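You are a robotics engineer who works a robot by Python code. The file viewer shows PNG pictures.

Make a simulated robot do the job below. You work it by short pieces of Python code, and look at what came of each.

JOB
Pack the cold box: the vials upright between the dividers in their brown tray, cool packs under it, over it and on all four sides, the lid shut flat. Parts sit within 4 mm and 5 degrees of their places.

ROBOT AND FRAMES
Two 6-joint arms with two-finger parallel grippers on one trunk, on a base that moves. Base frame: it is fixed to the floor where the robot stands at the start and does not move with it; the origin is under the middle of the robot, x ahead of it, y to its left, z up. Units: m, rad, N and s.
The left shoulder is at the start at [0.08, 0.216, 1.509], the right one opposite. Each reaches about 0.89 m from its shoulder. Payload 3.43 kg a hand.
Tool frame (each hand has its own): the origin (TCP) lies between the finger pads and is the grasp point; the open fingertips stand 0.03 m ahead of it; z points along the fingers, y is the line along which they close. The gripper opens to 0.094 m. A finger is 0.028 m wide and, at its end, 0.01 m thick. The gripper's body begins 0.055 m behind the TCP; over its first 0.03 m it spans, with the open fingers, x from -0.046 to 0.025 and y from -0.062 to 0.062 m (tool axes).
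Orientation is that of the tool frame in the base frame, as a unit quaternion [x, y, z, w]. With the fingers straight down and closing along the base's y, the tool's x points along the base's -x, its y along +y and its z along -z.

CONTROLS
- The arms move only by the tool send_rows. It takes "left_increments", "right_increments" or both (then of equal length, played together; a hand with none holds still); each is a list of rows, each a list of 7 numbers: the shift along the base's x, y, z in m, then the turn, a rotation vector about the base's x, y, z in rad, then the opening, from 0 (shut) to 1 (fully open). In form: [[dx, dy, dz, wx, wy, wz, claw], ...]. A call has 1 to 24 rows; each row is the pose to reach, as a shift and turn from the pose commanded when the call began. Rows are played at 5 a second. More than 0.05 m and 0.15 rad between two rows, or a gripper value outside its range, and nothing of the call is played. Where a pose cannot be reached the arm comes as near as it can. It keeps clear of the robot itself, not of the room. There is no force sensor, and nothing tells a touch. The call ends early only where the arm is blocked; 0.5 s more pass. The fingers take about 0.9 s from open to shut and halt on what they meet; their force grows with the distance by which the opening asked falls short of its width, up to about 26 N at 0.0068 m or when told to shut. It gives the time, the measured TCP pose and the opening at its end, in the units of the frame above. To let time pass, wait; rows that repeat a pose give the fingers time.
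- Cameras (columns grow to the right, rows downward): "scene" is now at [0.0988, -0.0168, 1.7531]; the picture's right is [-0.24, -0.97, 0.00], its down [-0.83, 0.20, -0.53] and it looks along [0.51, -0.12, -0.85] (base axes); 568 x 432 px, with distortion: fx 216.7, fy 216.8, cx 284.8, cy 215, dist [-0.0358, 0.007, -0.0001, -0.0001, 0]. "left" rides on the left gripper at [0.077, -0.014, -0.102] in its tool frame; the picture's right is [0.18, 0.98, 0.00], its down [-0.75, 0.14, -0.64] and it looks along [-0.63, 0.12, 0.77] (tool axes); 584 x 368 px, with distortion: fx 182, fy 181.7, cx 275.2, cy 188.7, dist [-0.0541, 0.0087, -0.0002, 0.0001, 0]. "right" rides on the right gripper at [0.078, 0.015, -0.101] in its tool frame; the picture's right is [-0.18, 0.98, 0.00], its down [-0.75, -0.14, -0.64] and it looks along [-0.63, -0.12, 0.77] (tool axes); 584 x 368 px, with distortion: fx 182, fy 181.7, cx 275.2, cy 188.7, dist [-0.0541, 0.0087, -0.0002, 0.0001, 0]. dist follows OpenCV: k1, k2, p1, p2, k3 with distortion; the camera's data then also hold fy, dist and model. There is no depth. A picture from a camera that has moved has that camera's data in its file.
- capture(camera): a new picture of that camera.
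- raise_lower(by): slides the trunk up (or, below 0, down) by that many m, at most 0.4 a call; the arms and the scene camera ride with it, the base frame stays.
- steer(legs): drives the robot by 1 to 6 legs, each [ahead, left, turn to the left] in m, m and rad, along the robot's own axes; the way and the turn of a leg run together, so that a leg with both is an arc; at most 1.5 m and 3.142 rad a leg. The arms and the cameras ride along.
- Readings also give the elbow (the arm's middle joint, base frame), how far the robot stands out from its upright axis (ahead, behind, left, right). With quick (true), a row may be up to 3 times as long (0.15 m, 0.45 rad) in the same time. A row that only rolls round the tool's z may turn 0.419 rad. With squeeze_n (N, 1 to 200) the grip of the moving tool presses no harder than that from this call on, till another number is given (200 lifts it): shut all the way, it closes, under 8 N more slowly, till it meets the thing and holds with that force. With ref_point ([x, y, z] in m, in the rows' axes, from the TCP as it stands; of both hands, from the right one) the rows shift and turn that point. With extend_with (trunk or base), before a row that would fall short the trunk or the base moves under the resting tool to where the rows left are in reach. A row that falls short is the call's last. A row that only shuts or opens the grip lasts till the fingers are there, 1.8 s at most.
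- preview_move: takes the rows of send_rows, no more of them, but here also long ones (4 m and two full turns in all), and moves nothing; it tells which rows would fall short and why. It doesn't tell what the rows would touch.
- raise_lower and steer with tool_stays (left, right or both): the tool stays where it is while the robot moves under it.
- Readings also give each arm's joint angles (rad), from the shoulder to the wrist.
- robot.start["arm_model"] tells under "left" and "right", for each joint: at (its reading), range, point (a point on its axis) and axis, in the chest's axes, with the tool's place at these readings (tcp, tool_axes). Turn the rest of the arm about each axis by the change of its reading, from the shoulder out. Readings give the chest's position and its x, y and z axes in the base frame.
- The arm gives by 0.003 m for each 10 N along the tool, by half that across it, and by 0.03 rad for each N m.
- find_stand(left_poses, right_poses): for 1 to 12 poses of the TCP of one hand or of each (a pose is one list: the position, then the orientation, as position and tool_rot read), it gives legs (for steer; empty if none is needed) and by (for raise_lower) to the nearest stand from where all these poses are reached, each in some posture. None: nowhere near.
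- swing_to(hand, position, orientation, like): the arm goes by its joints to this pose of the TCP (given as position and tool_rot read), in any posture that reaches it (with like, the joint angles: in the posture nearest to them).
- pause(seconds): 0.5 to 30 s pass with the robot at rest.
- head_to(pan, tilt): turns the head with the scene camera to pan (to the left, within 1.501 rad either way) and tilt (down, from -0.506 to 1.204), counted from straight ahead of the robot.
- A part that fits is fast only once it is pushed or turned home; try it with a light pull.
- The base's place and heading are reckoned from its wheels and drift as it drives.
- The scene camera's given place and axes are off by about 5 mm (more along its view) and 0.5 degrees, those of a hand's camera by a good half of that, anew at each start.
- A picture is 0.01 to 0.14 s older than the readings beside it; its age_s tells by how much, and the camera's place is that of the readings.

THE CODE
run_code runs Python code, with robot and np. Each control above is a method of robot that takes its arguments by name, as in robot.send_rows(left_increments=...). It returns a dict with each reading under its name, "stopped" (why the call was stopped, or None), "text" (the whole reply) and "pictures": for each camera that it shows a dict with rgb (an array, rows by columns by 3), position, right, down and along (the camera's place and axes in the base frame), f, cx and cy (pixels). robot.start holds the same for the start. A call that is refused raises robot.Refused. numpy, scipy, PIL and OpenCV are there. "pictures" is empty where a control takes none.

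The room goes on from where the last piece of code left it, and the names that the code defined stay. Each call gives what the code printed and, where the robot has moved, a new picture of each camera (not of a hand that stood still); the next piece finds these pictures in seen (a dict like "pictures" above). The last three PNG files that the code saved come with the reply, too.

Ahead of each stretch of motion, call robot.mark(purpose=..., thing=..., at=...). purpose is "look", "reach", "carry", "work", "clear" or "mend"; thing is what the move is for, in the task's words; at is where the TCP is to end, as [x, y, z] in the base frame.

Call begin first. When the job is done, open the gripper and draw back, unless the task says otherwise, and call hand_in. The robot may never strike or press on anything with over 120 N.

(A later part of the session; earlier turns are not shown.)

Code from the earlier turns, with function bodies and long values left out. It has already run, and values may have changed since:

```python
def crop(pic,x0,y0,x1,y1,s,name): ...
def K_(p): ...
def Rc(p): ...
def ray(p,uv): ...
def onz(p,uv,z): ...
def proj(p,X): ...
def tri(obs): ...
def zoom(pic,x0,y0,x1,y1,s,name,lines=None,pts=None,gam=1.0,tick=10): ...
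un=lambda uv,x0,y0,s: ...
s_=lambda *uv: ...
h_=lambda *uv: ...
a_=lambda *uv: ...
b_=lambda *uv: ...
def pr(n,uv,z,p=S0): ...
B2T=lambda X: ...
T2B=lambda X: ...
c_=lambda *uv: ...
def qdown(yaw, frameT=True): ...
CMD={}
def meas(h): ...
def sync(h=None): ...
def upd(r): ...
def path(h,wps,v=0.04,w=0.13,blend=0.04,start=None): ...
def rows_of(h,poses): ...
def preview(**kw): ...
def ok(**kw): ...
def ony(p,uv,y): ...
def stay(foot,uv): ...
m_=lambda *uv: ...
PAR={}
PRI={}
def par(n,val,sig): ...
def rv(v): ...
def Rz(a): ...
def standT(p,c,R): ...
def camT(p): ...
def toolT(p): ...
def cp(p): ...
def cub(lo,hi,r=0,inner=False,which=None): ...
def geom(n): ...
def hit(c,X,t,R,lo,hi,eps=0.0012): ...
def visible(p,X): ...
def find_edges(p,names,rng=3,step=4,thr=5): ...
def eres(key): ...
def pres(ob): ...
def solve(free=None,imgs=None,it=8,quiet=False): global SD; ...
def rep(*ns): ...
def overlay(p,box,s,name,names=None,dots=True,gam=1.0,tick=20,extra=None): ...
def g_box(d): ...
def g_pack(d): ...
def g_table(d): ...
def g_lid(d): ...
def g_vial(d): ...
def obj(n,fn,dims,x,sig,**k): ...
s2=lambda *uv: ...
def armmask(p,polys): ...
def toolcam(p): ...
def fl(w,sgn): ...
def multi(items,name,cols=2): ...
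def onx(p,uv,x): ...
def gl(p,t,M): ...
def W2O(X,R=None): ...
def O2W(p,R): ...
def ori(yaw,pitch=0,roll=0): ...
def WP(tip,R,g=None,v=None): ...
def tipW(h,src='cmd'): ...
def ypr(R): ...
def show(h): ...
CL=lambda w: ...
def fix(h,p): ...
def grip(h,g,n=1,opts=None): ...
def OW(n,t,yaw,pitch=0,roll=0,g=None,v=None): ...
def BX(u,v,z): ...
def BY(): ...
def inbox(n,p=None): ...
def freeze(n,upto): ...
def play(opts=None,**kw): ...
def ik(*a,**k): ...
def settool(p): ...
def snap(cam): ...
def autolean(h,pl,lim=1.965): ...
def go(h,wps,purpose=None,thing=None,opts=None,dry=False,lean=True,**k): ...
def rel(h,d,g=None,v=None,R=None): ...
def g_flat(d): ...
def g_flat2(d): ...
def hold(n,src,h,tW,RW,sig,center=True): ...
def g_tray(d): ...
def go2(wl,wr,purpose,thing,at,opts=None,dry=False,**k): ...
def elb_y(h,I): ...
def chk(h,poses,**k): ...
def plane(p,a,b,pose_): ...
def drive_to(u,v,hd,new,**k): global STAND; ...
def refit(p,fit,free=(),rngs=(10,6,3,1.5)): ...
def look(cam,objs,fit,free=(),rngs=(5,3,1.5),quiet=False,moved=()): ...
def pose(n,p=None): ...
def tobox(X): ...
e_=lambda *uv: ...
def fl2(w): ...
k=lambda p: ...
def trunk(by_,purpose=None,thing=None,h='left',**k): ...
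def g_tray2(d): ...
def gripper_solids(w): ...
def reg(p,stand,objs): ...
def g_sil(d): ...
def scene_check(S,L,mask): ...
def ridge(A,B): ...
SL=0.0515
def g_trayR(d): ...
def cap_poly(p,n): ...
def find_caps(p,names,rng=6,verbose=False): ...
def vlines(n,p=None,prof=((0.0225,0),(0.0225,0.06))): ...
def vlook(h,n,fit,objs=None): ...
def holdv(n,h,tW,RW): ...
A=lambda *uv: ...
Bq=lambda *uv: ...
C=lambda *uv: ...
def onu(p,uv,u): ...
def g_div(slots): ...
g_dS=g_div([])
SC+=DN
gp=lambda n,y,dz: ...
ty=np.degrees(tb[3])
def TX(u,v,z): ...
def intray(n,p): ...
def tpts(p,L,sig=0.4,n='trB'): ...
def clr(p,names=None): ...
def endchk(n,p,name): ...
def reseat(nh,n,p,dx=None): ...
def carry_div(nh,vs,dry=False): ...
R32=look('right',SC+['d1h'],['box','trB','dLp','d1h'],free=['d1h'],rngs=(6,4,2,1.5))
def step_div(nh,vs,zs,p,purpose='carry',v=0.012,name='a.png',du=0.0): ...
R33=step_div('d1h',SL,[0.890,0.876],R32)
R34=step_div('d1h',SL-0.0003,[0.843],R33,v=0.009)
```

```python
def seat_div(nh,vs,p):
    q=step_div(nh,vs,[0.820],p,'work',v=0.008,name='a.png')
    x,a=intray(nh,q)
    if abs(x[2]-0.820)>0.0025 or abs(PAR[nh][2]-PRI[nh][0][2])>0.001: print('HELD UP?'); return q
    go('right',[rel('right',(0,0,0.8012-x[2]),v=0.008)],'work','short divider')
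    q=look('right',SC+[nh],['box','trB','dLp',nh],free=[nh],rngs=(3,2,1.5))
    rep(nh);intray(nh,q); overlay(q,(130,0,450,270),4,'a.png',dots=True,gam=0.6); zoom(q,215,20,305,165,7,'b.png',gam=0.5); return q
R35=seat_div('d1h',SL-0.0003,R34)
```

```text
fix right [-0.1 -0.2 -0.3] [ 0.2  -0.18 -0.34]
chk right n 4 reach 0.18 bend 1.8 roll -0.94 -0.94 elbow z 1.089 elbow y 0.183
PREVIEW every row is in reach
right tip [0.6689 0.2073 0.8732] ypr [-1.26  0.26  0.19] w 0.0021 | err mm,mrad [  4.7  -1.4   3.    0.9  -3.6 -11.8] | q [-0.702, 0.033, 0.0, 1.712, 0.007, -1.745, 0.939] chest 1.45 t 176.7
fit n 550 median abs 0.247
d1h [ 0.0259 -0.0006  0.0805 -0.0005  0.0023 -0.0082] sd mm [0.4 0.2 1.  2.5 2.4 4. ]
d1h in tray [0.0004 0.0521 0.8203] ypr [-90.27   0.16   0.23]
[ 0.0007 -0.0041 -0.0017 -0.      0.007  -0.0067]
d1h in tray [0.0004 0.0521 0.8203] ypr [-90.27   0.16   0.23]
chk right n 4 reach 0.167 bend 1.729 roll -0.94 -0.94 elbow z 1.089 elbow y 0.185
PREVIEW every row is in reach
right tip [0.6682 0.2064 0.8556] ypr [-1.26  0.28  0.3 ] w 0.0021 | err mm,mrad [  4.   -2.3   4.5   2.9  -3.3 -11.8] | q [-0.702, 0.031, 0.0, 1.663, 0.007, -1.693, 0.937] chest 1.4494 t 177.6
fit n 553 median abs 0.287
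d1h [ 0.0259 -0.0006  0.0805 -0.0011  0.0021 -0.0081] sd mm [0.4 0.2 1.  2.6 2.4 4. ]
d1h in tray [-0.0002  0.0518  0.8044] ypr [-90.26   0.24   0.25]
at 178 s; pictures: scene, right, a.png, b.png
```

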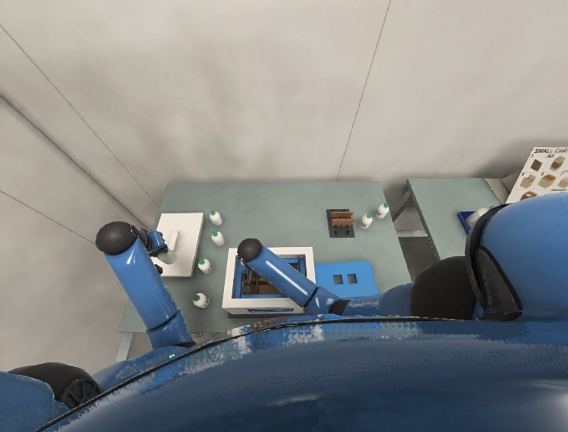

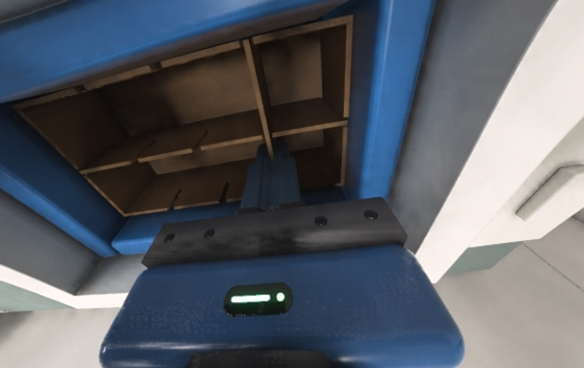

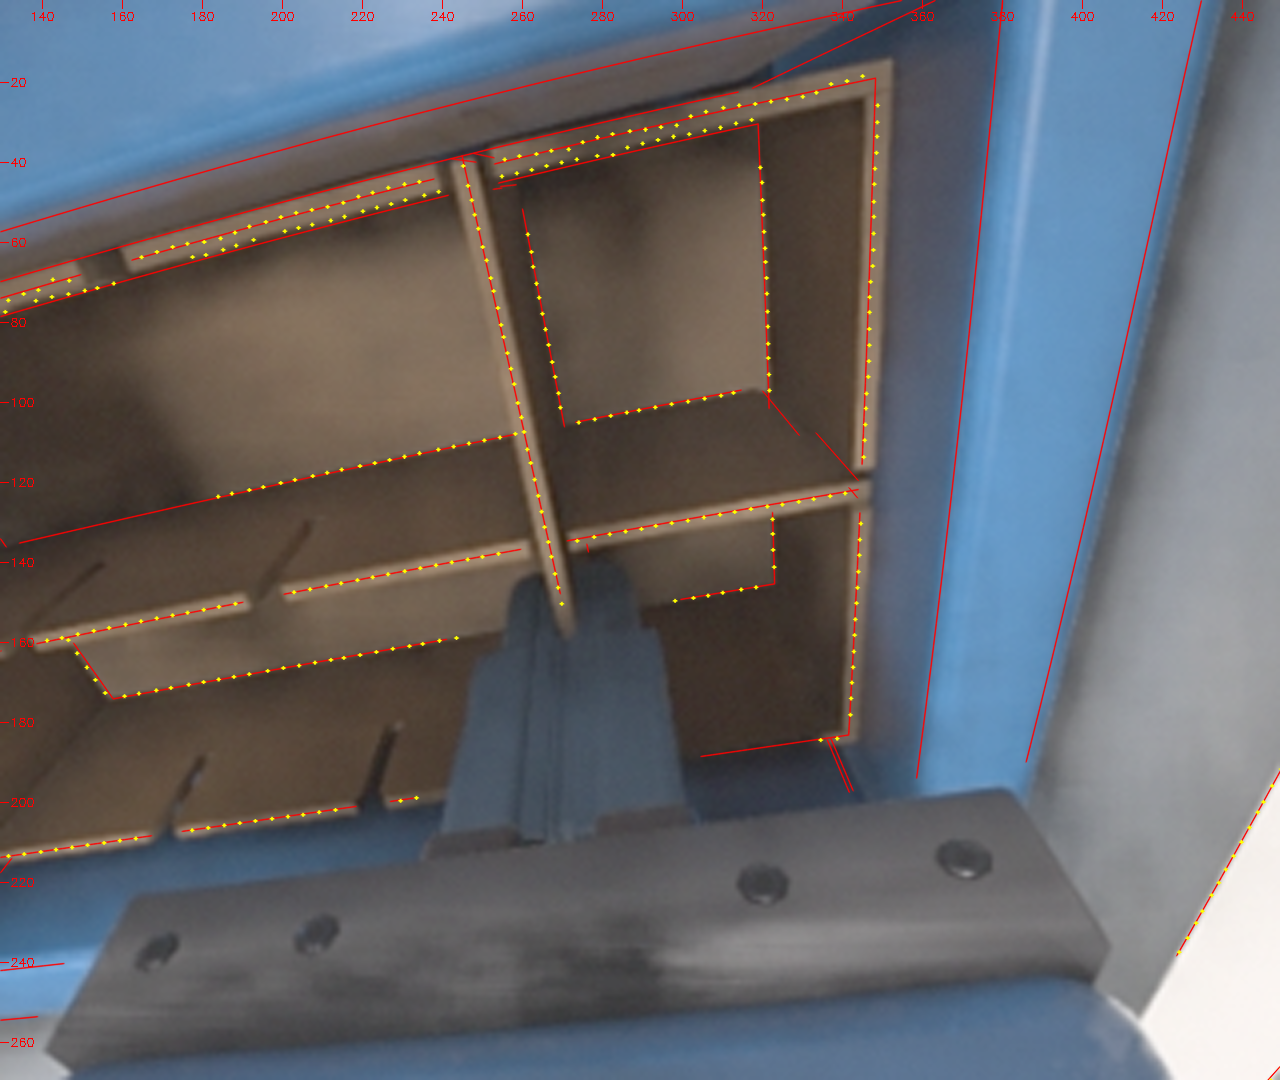

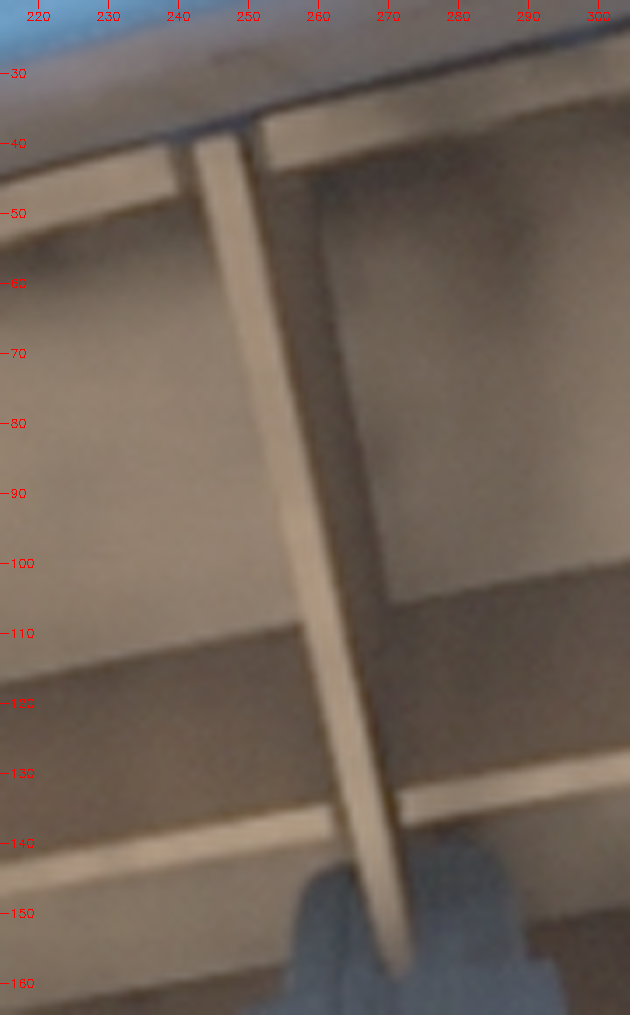

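```python
def leave_div(name,vs,nxt):
    robot.mark(purpose='clear',thing='short divider',at=[float(x) for x in CMD['right'][0]+[0,0,0.1]])
    grip('right',CL(0.020))
    obj(name,g_dS,'ddS',np.r_[TX(0,vs,0.8032),PAR['trB'][3]-np.pi/2,0,0],[.001,.001,.001,.003,0,0]); SC.append(name)
    t0_,M0_=tipW('right')
    Rd=ori(np.degrees(PAR[nxt][3])+90)
    go('right',[WP(t0_+[0,0,0.035],M0_,None,0.025),WP(t0_+[0.0,-0.015,0.10],M0_),WP((0.73,0.07+0.3*vs,0.968),ori(28)),WP((0.82,-0.04,0.955),ori(60)),WP(gp(nxt,0.026,0.07),ori(86)),WP(gp(nxt,0.026,0.022),Rd,None,0.025)],'reach','short divider')
    q=look('right',SC,[k for k in ('d2','d3','f1','box') if k in SC],rngs=(5,3,1.5))
    print(PAR['im%d'%q['id']]); t,M=toolT(q); print('grip point in tool',(gp(nxt,0.026,0)-t)@M,ypr(M))
    overlay(q,(130,0,430,240),4,'a.png',dots=True,gam=0.8); return q
R36=leave_div('d1p',SL,'d2')
```

```text
right tip [0.6671 0.2062 0.8513] ypr [-1.26  0.28  0.3 ] w 0.0198 | err mm,mrad [  2.9  -2.5   0.2   2.9  -3.3 -11.8] | q [-0.703, 0.026, 0.0, 1.658, 0.009, -1.681, 0.939] chest 1.4498 t 178.6
lean deg [0.  0.  0.3 2.3 3.4 4.4 5.  5.3 4.6 3.9 3.2 1.8 0.  0.  0.  0.  0.  0.  0. ]
chk right n 19 reach 0.076 bend 1.965 roll -0.94 1.7 elbow z 1.086 elbow y 0.184
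PREVIEW every row is in reach
right tip [ 0.9239 -0.1551  0.8448] ypr [88.74  0.24  0.45] w 0.0198 | err mm,mrad [  2.2  -2.    0.8  -4.1   8.  -13.4] | q [0.356, 0.38, 0.0, 1.159, -0.003, -1.546, -1.695] chest 1.4499 t 182.9
fit n 400 median abs 0.273
[-0.0021 -0.0026 -0.0012 -0.0002  0.0009 -0.0006]
grip point in tool [-0.0059  0.0021  0.0513] [88.9   0.15  0.45]
at 183 s; pictures: scene, right, a.png
```

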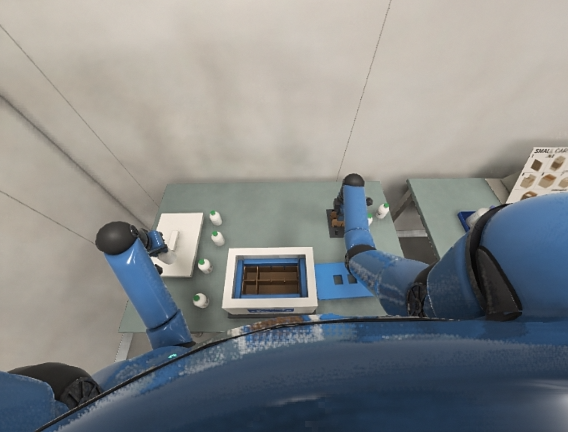

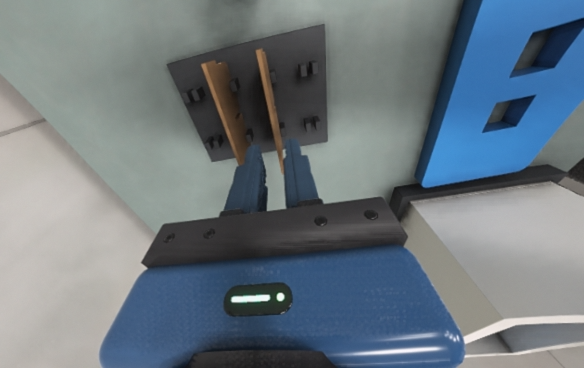

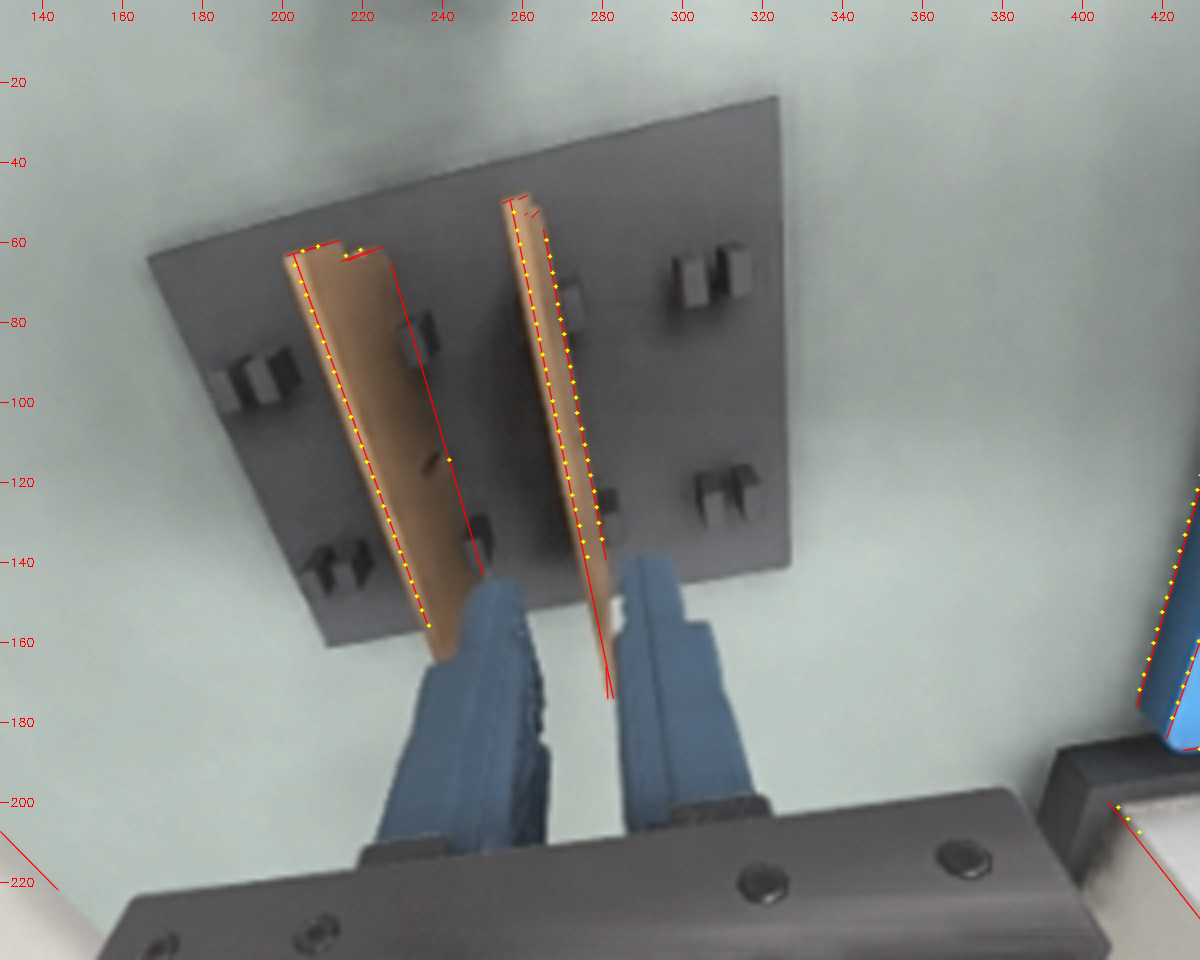

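```python
def take_div(n,p):
    fix('right',p); Rd=ori(np.degrees(PAR[n][3])+90)
    go('right',[WP(gp(n,0.026,-0.016),Rd,None,0.015)],'reach','short divider')
    tW,RW=tipW('right'); grip('right',0)
    hold(n+'h',n,'right',tW,RW,[.002,.0005,.002,.005,.01,.01])
    q=look('right',SC+[n+'h'],[k for k in ('d3','f1','box') if k in SC]+[n+'h'],free=[n+'h'],rngs=(3,2,1.5))
    rep(n+'h'); reseat(n+'h',n,q); overlay(q,(130,0,430,240),4,'a.png',dots=True); endchk(n+'h',q,'b.png'); return q
R37=take_div('d2',R36)
```

```text
fix right [ 2.2 -5.9 -0.7] [-0.61  0.15  0.45]
chk right n 4 reach 0.052 bend 1.512 roll 1.7 1.7 elbow z 1.128 elbow y 0.276
PREVIEW every row is in reach
right tip [ 0.9207 -0.1505  0.8081] ypr [89.41 -0.28 -0.2 ] w 0.0198 | err mm,mrad [-1.1  2.5  2.1  4.8 -3.5 -1.8] | q [0.349, 0.387, 0.0, 1.03, 0.007, -1.415, -1.698] chest 1.4499 t 184.1
right tip [ 0.921  -0.1504  0.8078] ypr [89.41 -0.28 -0.2 ] w 0.0021 | err mm,mrad [-0.8  2.6  1.8  4.8 -3.5 -1.8] | q [0.349, 0.389, 0.0, 1.026, 0.005, -1.414, -1.696] chest 1.4499 t 184.8
d2h [0.026  0.     0.0796]
fit n 295 median abs 0.229
d2h [ 0.026  -0.0006  0.0788 -0.002  -0.0002  0.001 ] sd mm [2.  0.2 1.9 3.4 3.3 9.8]
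in hand by vision [ 0.0263 -0.0014  0.0795] [-0.0037  0.0055 -0.0028]
[[247.3  39. ]
 [241.5  40.4]
 [252.7  39.2]
 [254.2  46.4]
 [258.7  45.1]
 [270.  119.4]]
at 185 s; pictures: scene, right, a.png, b.png
```

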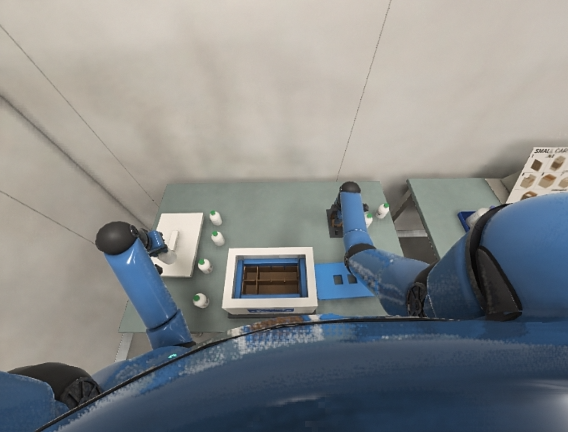

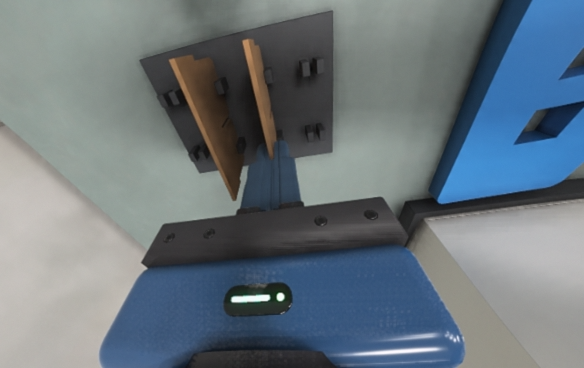

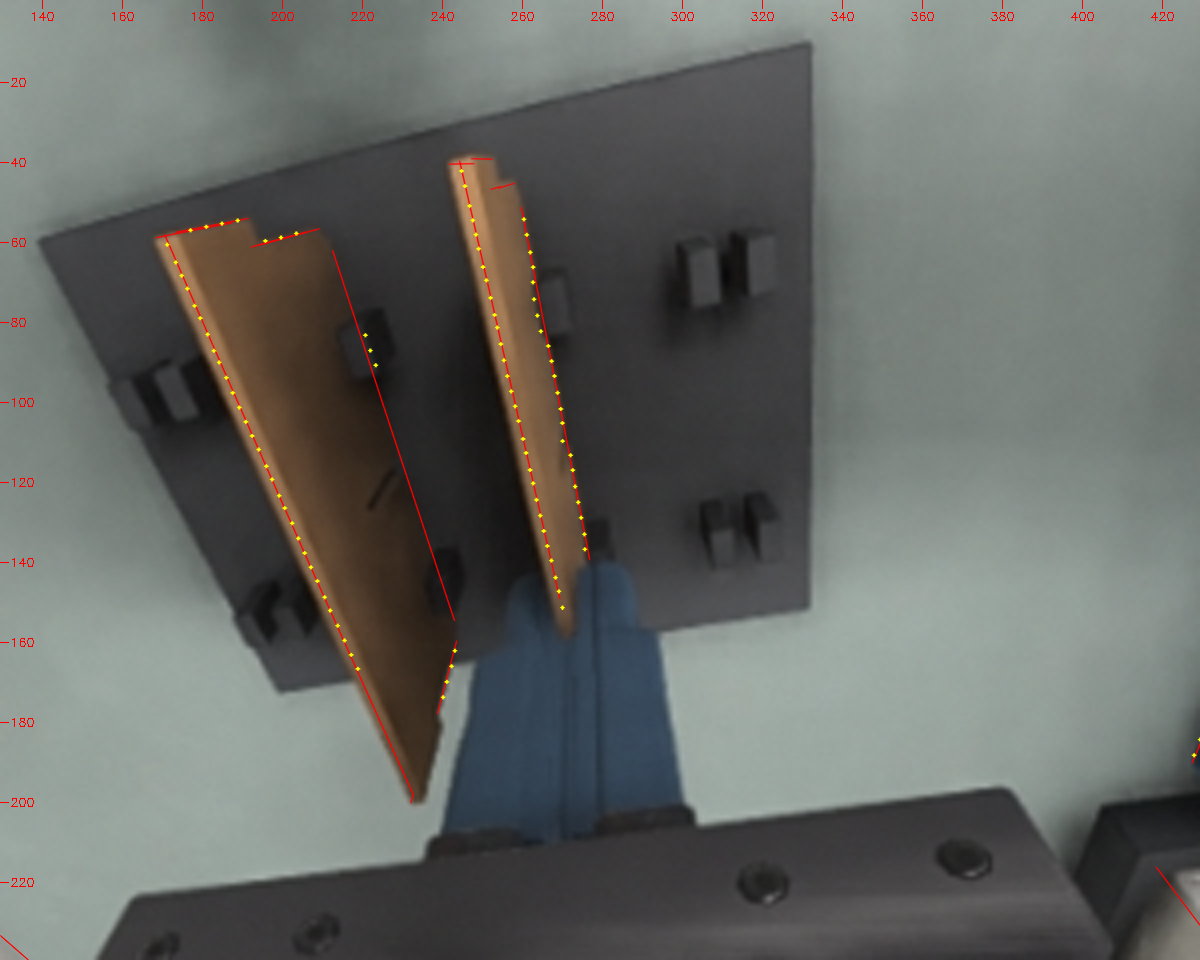

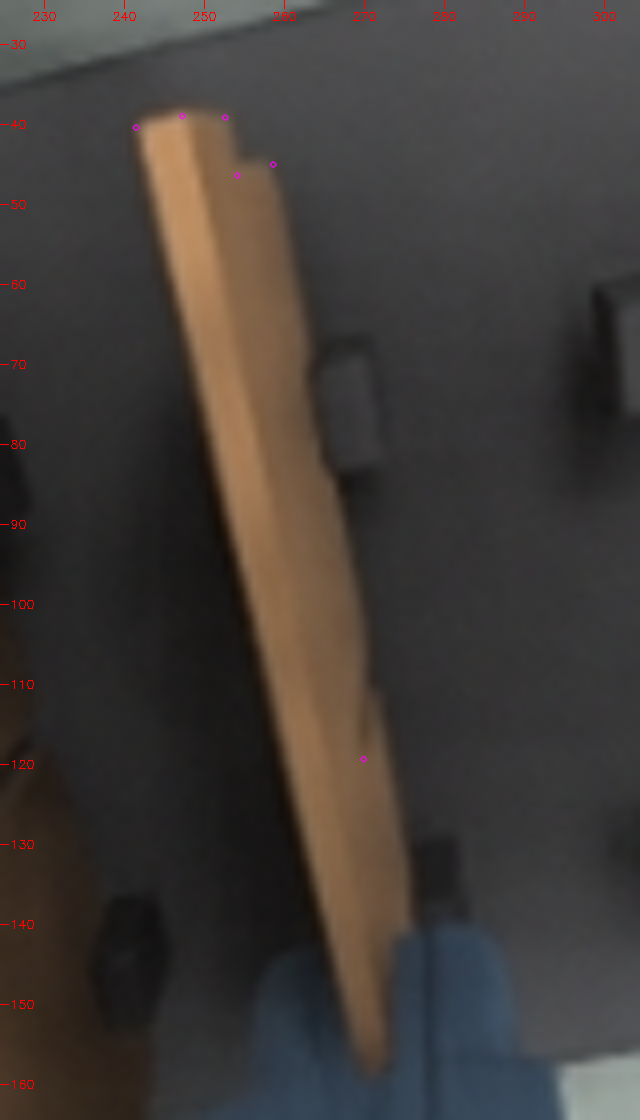

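```python
PAR['d2h'][0]=0.0265; PRI['d2h'][0][0]=0.0265
carry_div('d2h',0.0)
R38=look('right',SC+['d2h'],['box','trB','dLp','d1p','d2h'],free=['d2h'],rngs=(6,4,2,1.5))
rep('d2h');intray('d2h',R38);print(PAR['im%d'%R38['id']])
overlay(R38,(130,0,450,270),4,'a.png',dots=True,gam=0.6)
```

```text
lean deg [ 0.   0.   0.   0.5  2.5  4.5  6.5  8.5 10.5 11.7 12.6 13.3 14.  14.  13.5 12.8 10.8  8.8  6.8  1.8]
chk right n 20 reach 0.06 bend 1.965 roll -0.85 1.7 elbow z 1.086 elbow y 0.206
PREVIEW every row is in reach
right tip [0.6664 0.1616 0.9507] ypr [-0.83 -1.58  0.96] w 0.0021 | err mm,mrad [ 2.2  3.4  1.1 -7.1 -1.  -2.5] | q [-0.639, -0.049, 0.0, 2.056, -0.01, -1.974, 0.862] chest 1.4499 t 189.4
fit n 605 median abs 0.301
d2h [ 0.0265 -0.0006  0.0795 -0.0011 -0.0003  0.0053] sd mm [0.4 0.2 1.  2.5 2.6 4. ]
d2h in tray [-0.001   0.0064  0.8995] ypr [-89.73   1.32   1.05]
[ 0.0007 -0.0024 -0.0019  0.0034  0.0099 -0.0043]
at 189 s; pictures: scene, right, a.png
```

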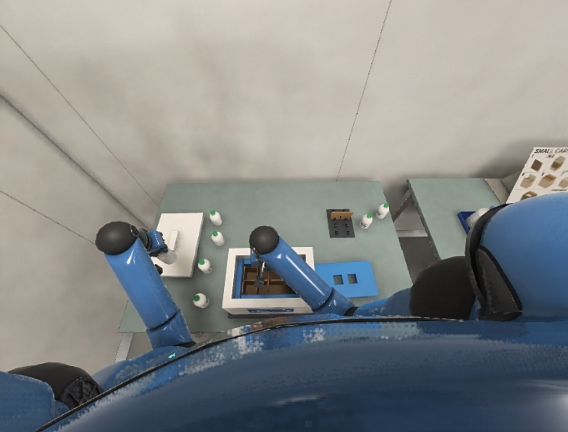

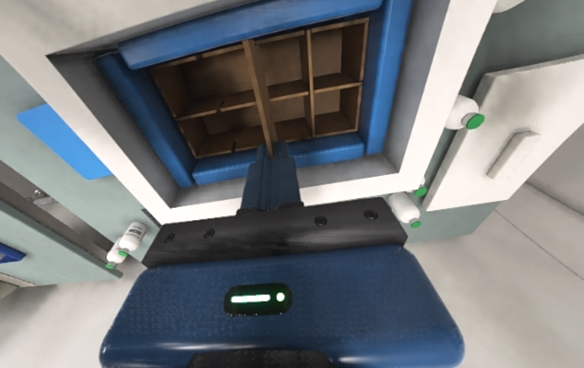

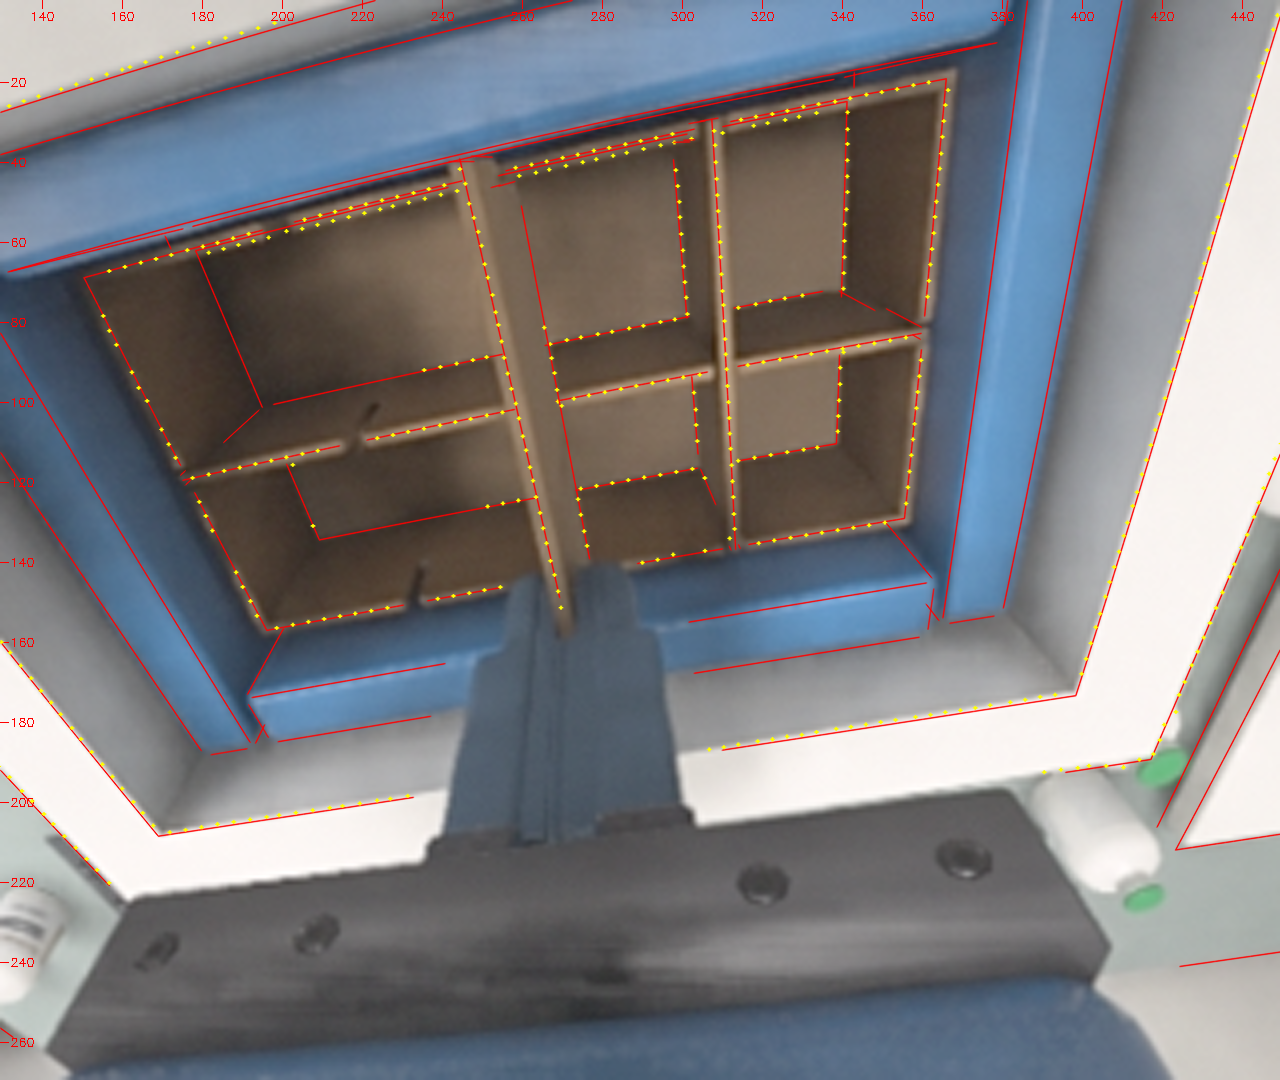

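```python
old=PAR['trB'].copy()
for n_ in ('trB','dLp','d1p'):
    freeze(n_,R38['id']); PRI[n_]=(PAR[n_].copy(),np.array([.002,.002,.0003,.01,0,0]))
refit(R38,['box','trB','dLp','d1p','d2h'],free=['trB','dLp','d1p','d2h'],rngs=(2,1.5,1.5))
rep('trB','dLp','d1p'); print(1000*(PAR['trB']-old)); intray('dLp',R38);intray('d1p',R38);intray('d2h',R38); inbox('trB')
overlay(R38,(130,0,450,270),4,'a.png',dots=True,gam=0.6)
```

```text
fit n 602 median abs 0.087
fit n 600 median abs 0.086
trB [ 0.6384  0.1576  0.7992 -0.0158  0.      0.    ] sd mm [0.1 0.1 0.2 1.3 0.  0. ]
dLp [ 0.6385  0.1563  0.8026 -0.0165  0.      0.    ] sd mm [0.2 2.  0.3 1.7 0.  0. ]
d1p [ 0.6377  0.2094  0.8032 -1.5876  0.      0.    ] sd mm [1.4 0.2 0.3 4.2 0.  0. ]
[ 1.014   0.3316  0.2579 -6.1158  0.      0.    ]
dLp in tray [ 0.0001 -0.0013  0.8026] ypr [-0.04  0.    0.  ]
d1p in tray [-0.0015  0.0517  0.8032] ypr [-90.06   0.     0.  ]
d2h in tray [-0.0011  0.0066  0.8995] ypr [-89.73   1.07   1.23]
trB in box [0.0004 0.0019 0.7992] ypr [-0.62  0.    0.  ]
at 189 s; pictures: a.png
```

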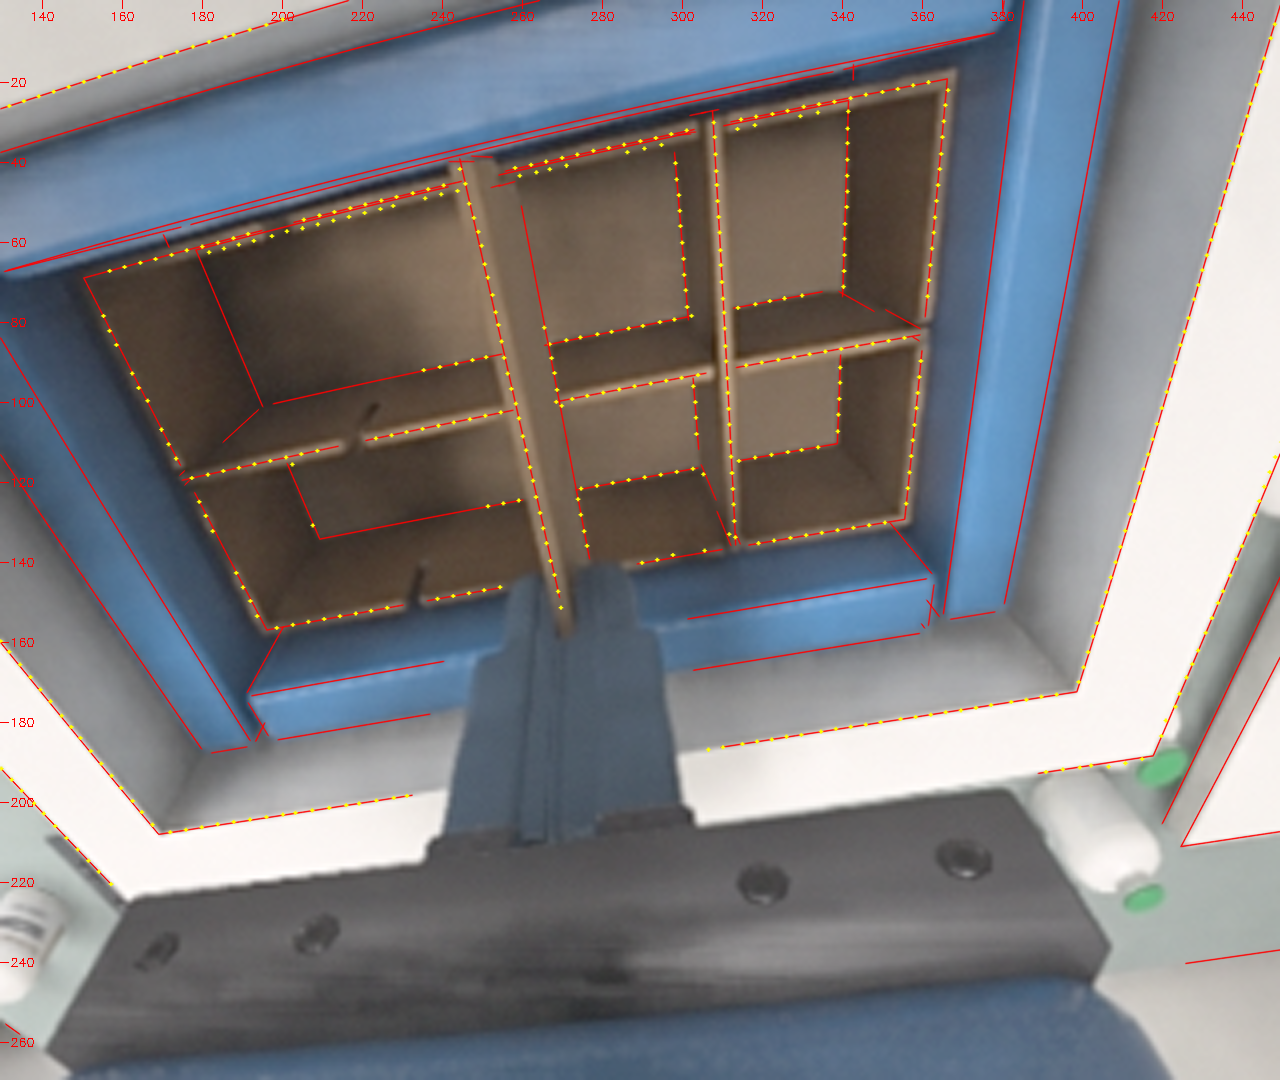

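```python
ty=np.degrees(PAR['trB'][3])
PAR['d1p'][:3]=TX(0,0.0517,0.8032); PAR['dLp'][:3]=TX(0,-0.0006,0.8026)
R39=step_div('d2h',-0.0002,[0.890,0.876],R38)
```

```text
fix right [-1.7  5.3  0. ] [-0.03 -0.01 -0.31]
lean deg [0.2 0.  0.  0. ]
chk right n 4 reach 0.248 bend 1.962 roll -0.86 -0.85 elbow z 1.086 elbow y 0.205
PREVIEW every row is in reach
right tip [0.6683 0.1562 0.9265] ypr [-0.91 -0.47 -0.04] w 0.0021 | err mm,mrad [ 3.6 -1.3  0.9 -0.5 -2.9  1.1] | q [-0.62, -0.059, 0.0, 1.988, -0.007, -1.922, 0.845] chest 1.4499 t 190.7
fit n 653 median abs 0.117
d2h [ 0.0265 -0.0006  0.0795 -0.0008  0.0009  0.0052] sd mm [0.4 0.2 1.  2.5 2.5 4. ]
d2h in tray [0.0003 0.0001 0.876 ] ypr [-89.75   0.06   0.26]
[ 0.001  -0.002  -0.0009  0.0006  0.0027 -0.0005]
at 191 s; pictures: scene, right, a.png
```

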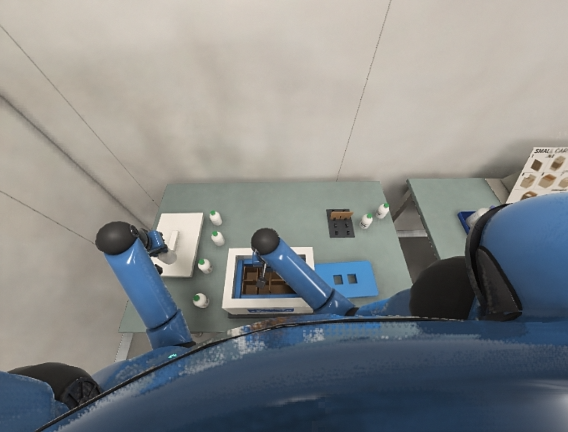

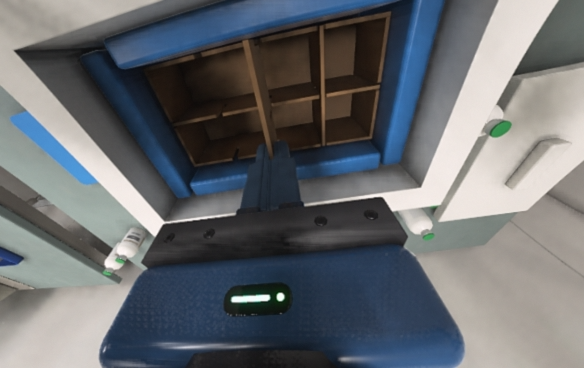

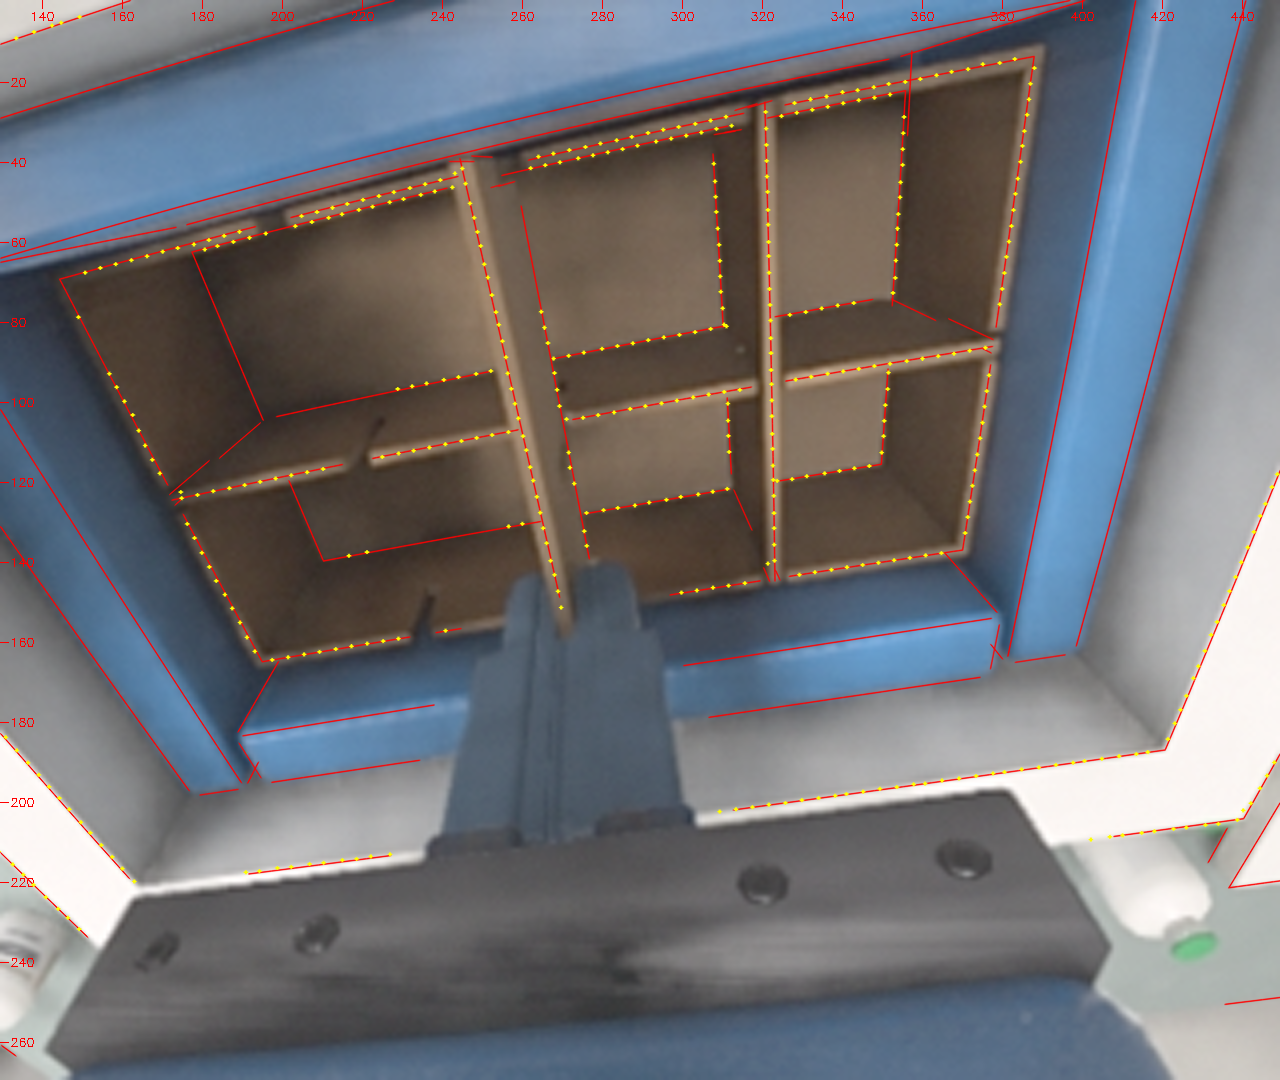

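```python
def lookd(nh):
    q=look('right',SC+[nh],['box','trB','dLp',nh]+[k for k in SC if k in('d1p','d2p')],free=[nh],rngs=(3,2,1.5)); rep(nh); return (q,)+intray(nh,q)
def push_div(nh,vs,p):
    x,a=intray(nh,p); q=p
    for z_ in (0.843,0.820,0.8020):
        d_=np.array([0-x[0],vs-x[1],0])*(0.7 if z_>0.81 else 0); d_[2]=z_-x[2]
        go('right',[rel('right',d_,v=0.009)],'work','short divider')
        q,x,a=lookd(nh)
        if z_>0.81 and (abs(x[2]-z_)>0.003 or abs(x[0])>0.0013 or abs(x[1]-vs)>0.0015): print('CHECK'); break
    overlay(q,(130,0,450,270),4,'a.png',dots=True,gam=0.6); zoom(q,215,20,305,165,7,'b.png',gam=0.5); return q
R40=push_div('d2h',-0.0002,R39)
```

```text
d2h in tray [0.0003 0.0001 0.876 ] ypr [-89.75   0.06   0.26]
chk right n 5 reach 0.225 bend 1.903 roll -0.85 -0.85 elbow z 1.086 elbow y 0.207
PREVIEW every row is in reach
right tip [0.6661 0.1559 0.8952] ypr [-0.91 -0.47 -0.04] w 0.0021 | err mm,mrad [ 1.6 -1.4  2.6 -0.5 -2.9  1.1] | q [-0.623, -0.079, 0.0, 1.908, -0.007, -1.822, 0.85] chest 1.4499 t 192.3
fit n 611 median abs 0.168
d2h [ 0.0265 -0.0006  0.0795 -0.0004  0.0016  0.0051] sd mm [0.4 0.2 1.  2.5 2.5 4. ]
d2h in tray [-0.0012  0.0001  0.8442] ypr [-89.8    0.03   0.26]
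chk right n 4 reach 0.208 bend 1.8 roll -0.85 -0.85 elbow z 1.086 elbow y 0.211
PREVIEW every row is in reach
right tip [0.6678 0.1563 0.8703] ypr [-0.91 -0.47 -0.04] w 0.0021 | err mm,mrad [ 2.6 -0.9  1.9 -0.5 -2.9  1.1] | q [-0.618, -0.082, 0.0, 1.831, -0.007, -1.742, 0.845] chest 1.4499 t 193.5
fit n 595 median abs 0.2
d2h [ 0.0265 -0.0006  0.0796 -0.0004  0.0018  0.0051] sd mm [0.4 0.2 1.  2.5 2.4 4. ]
d2h in tray [ 0.0001 -0.0004  0.8185] ypr [-89.9    0.03   0.32]
chk right n 2 reach 0.196 bend 1.713 roll -0.85 -0.85 elbow z 1.086 elbow y 0.211
PREVIEW every row is in reach
right tip [0.6679 0.1551 0.8554] ypr [-0.91 -0.36 -0.06] w 0.0021 | err mm,mrad [ 2.7 -2.1  3.5 -0.8 -1.   1.1] | q [-0.616, -0.084, 0.0, 1.785, -0.007, -1.696, 0.843] chest 1.45 t 194.2
fit n 584 median abs 0.266
d2h [ 0.0265 -0.0006  0.0795 -0.0015  0.0017  0.0053] sd mm [0.4 0.2 1.  2.6 2.5 4. ]
d2h in tray [-0.0002 -0.0005  0.8036] ypr [-89.99  -0.09   0.32]
at 194 s; pictures: scene, right, a.png, b.png
```

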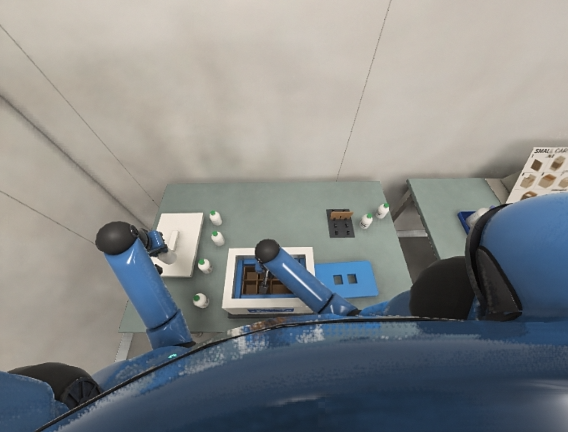

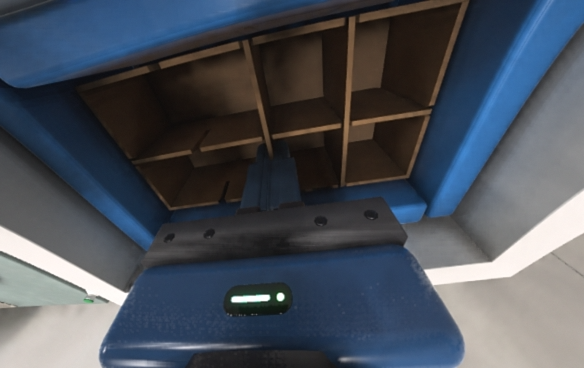

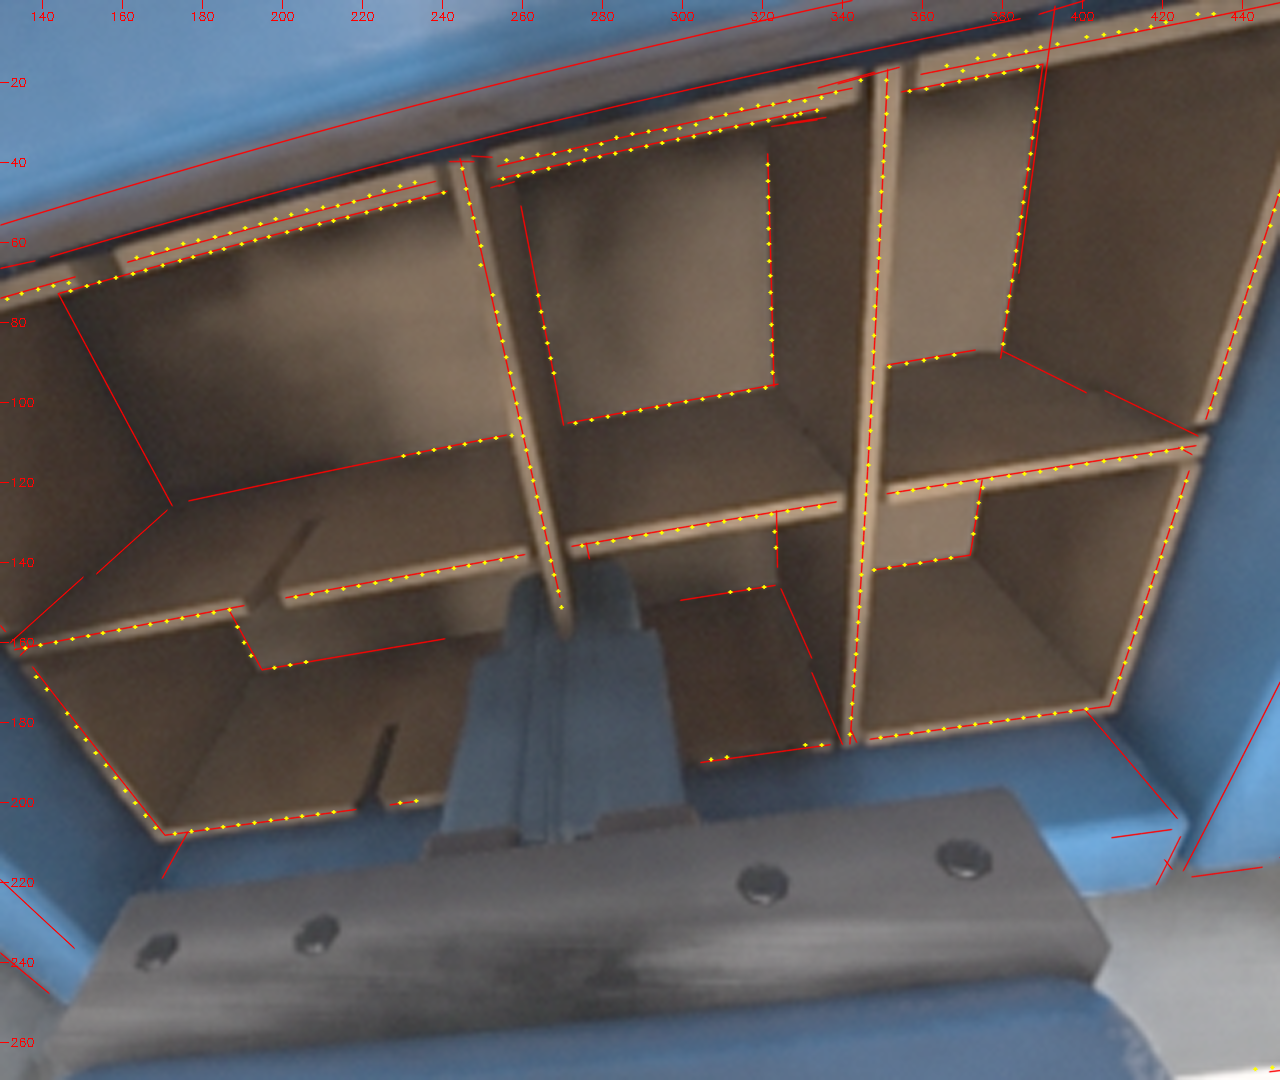

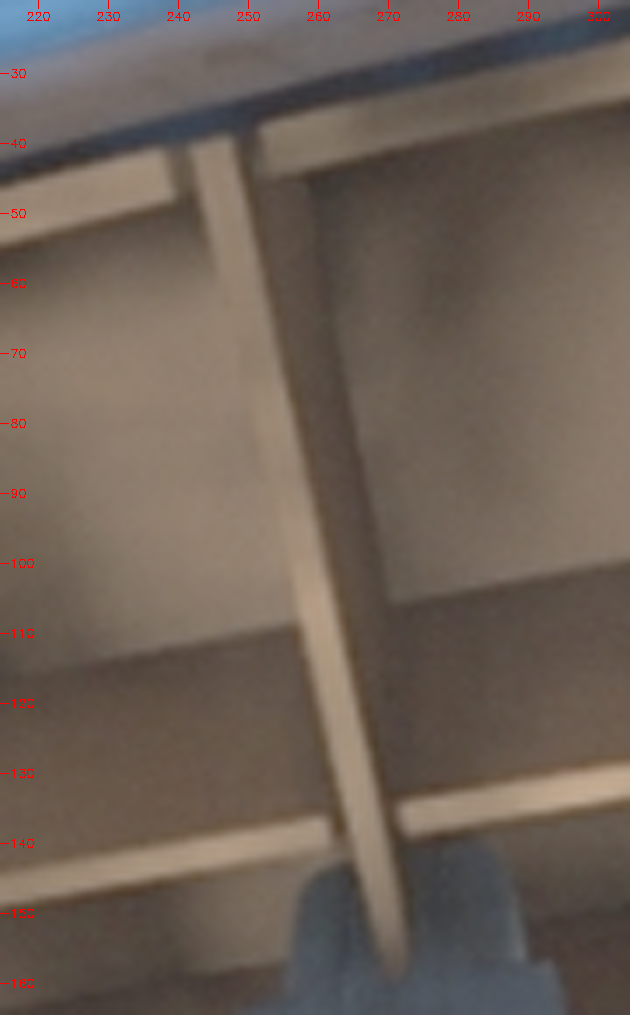

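```python
R41=leave_div('d2p',0.0,'d3')
```

```text
right tip [0.6678 0.1538 0.8536] ypr [-0.91 -0.36 -0.06] w 0.0198 | err mm,mrad [ 2.6 -3.4  1.7 -0.8 -1.   1.1] | q [-0.613, -0.086, 0.0, 1.784, -0.007, -1.691, 0.84] chest 1.4499 t 195.0
lean deg [0.  0.  0.7 2.8 3.7 4.4 5.  5.  4.6 3.7 2.8 0.7 0.  0.  0.  0.  0.  0.  0. ]
chk right n 19 reach 0.044 bend 1.965 roll -0.85 1.69 elbow z 1.086 elbow y 0.211
PREVIEW every row is in reach
right tip [ 0.9643 -0.1557  0.8472] ypr [89.16 -0.29  0.21] w 0.0198 | err mm,mrad [ 2.7 -2.   3.2  5.2  3.6 -2.3] | q [0.349, 0.525, 0.0, 0.935, 0.003, -1.463, -1.693] chest 1.4499 t 199.2
fit n 323 median abs 0.254
[-0.0008 -0.0036 -0.0018 -0.0011  0.0003 -0.0003]
grip point in tool [-0.0062  0.0031  0.054 ] [89.11 -0.2   0.18]
at 199 s; pictures: scene, right, a.png
```

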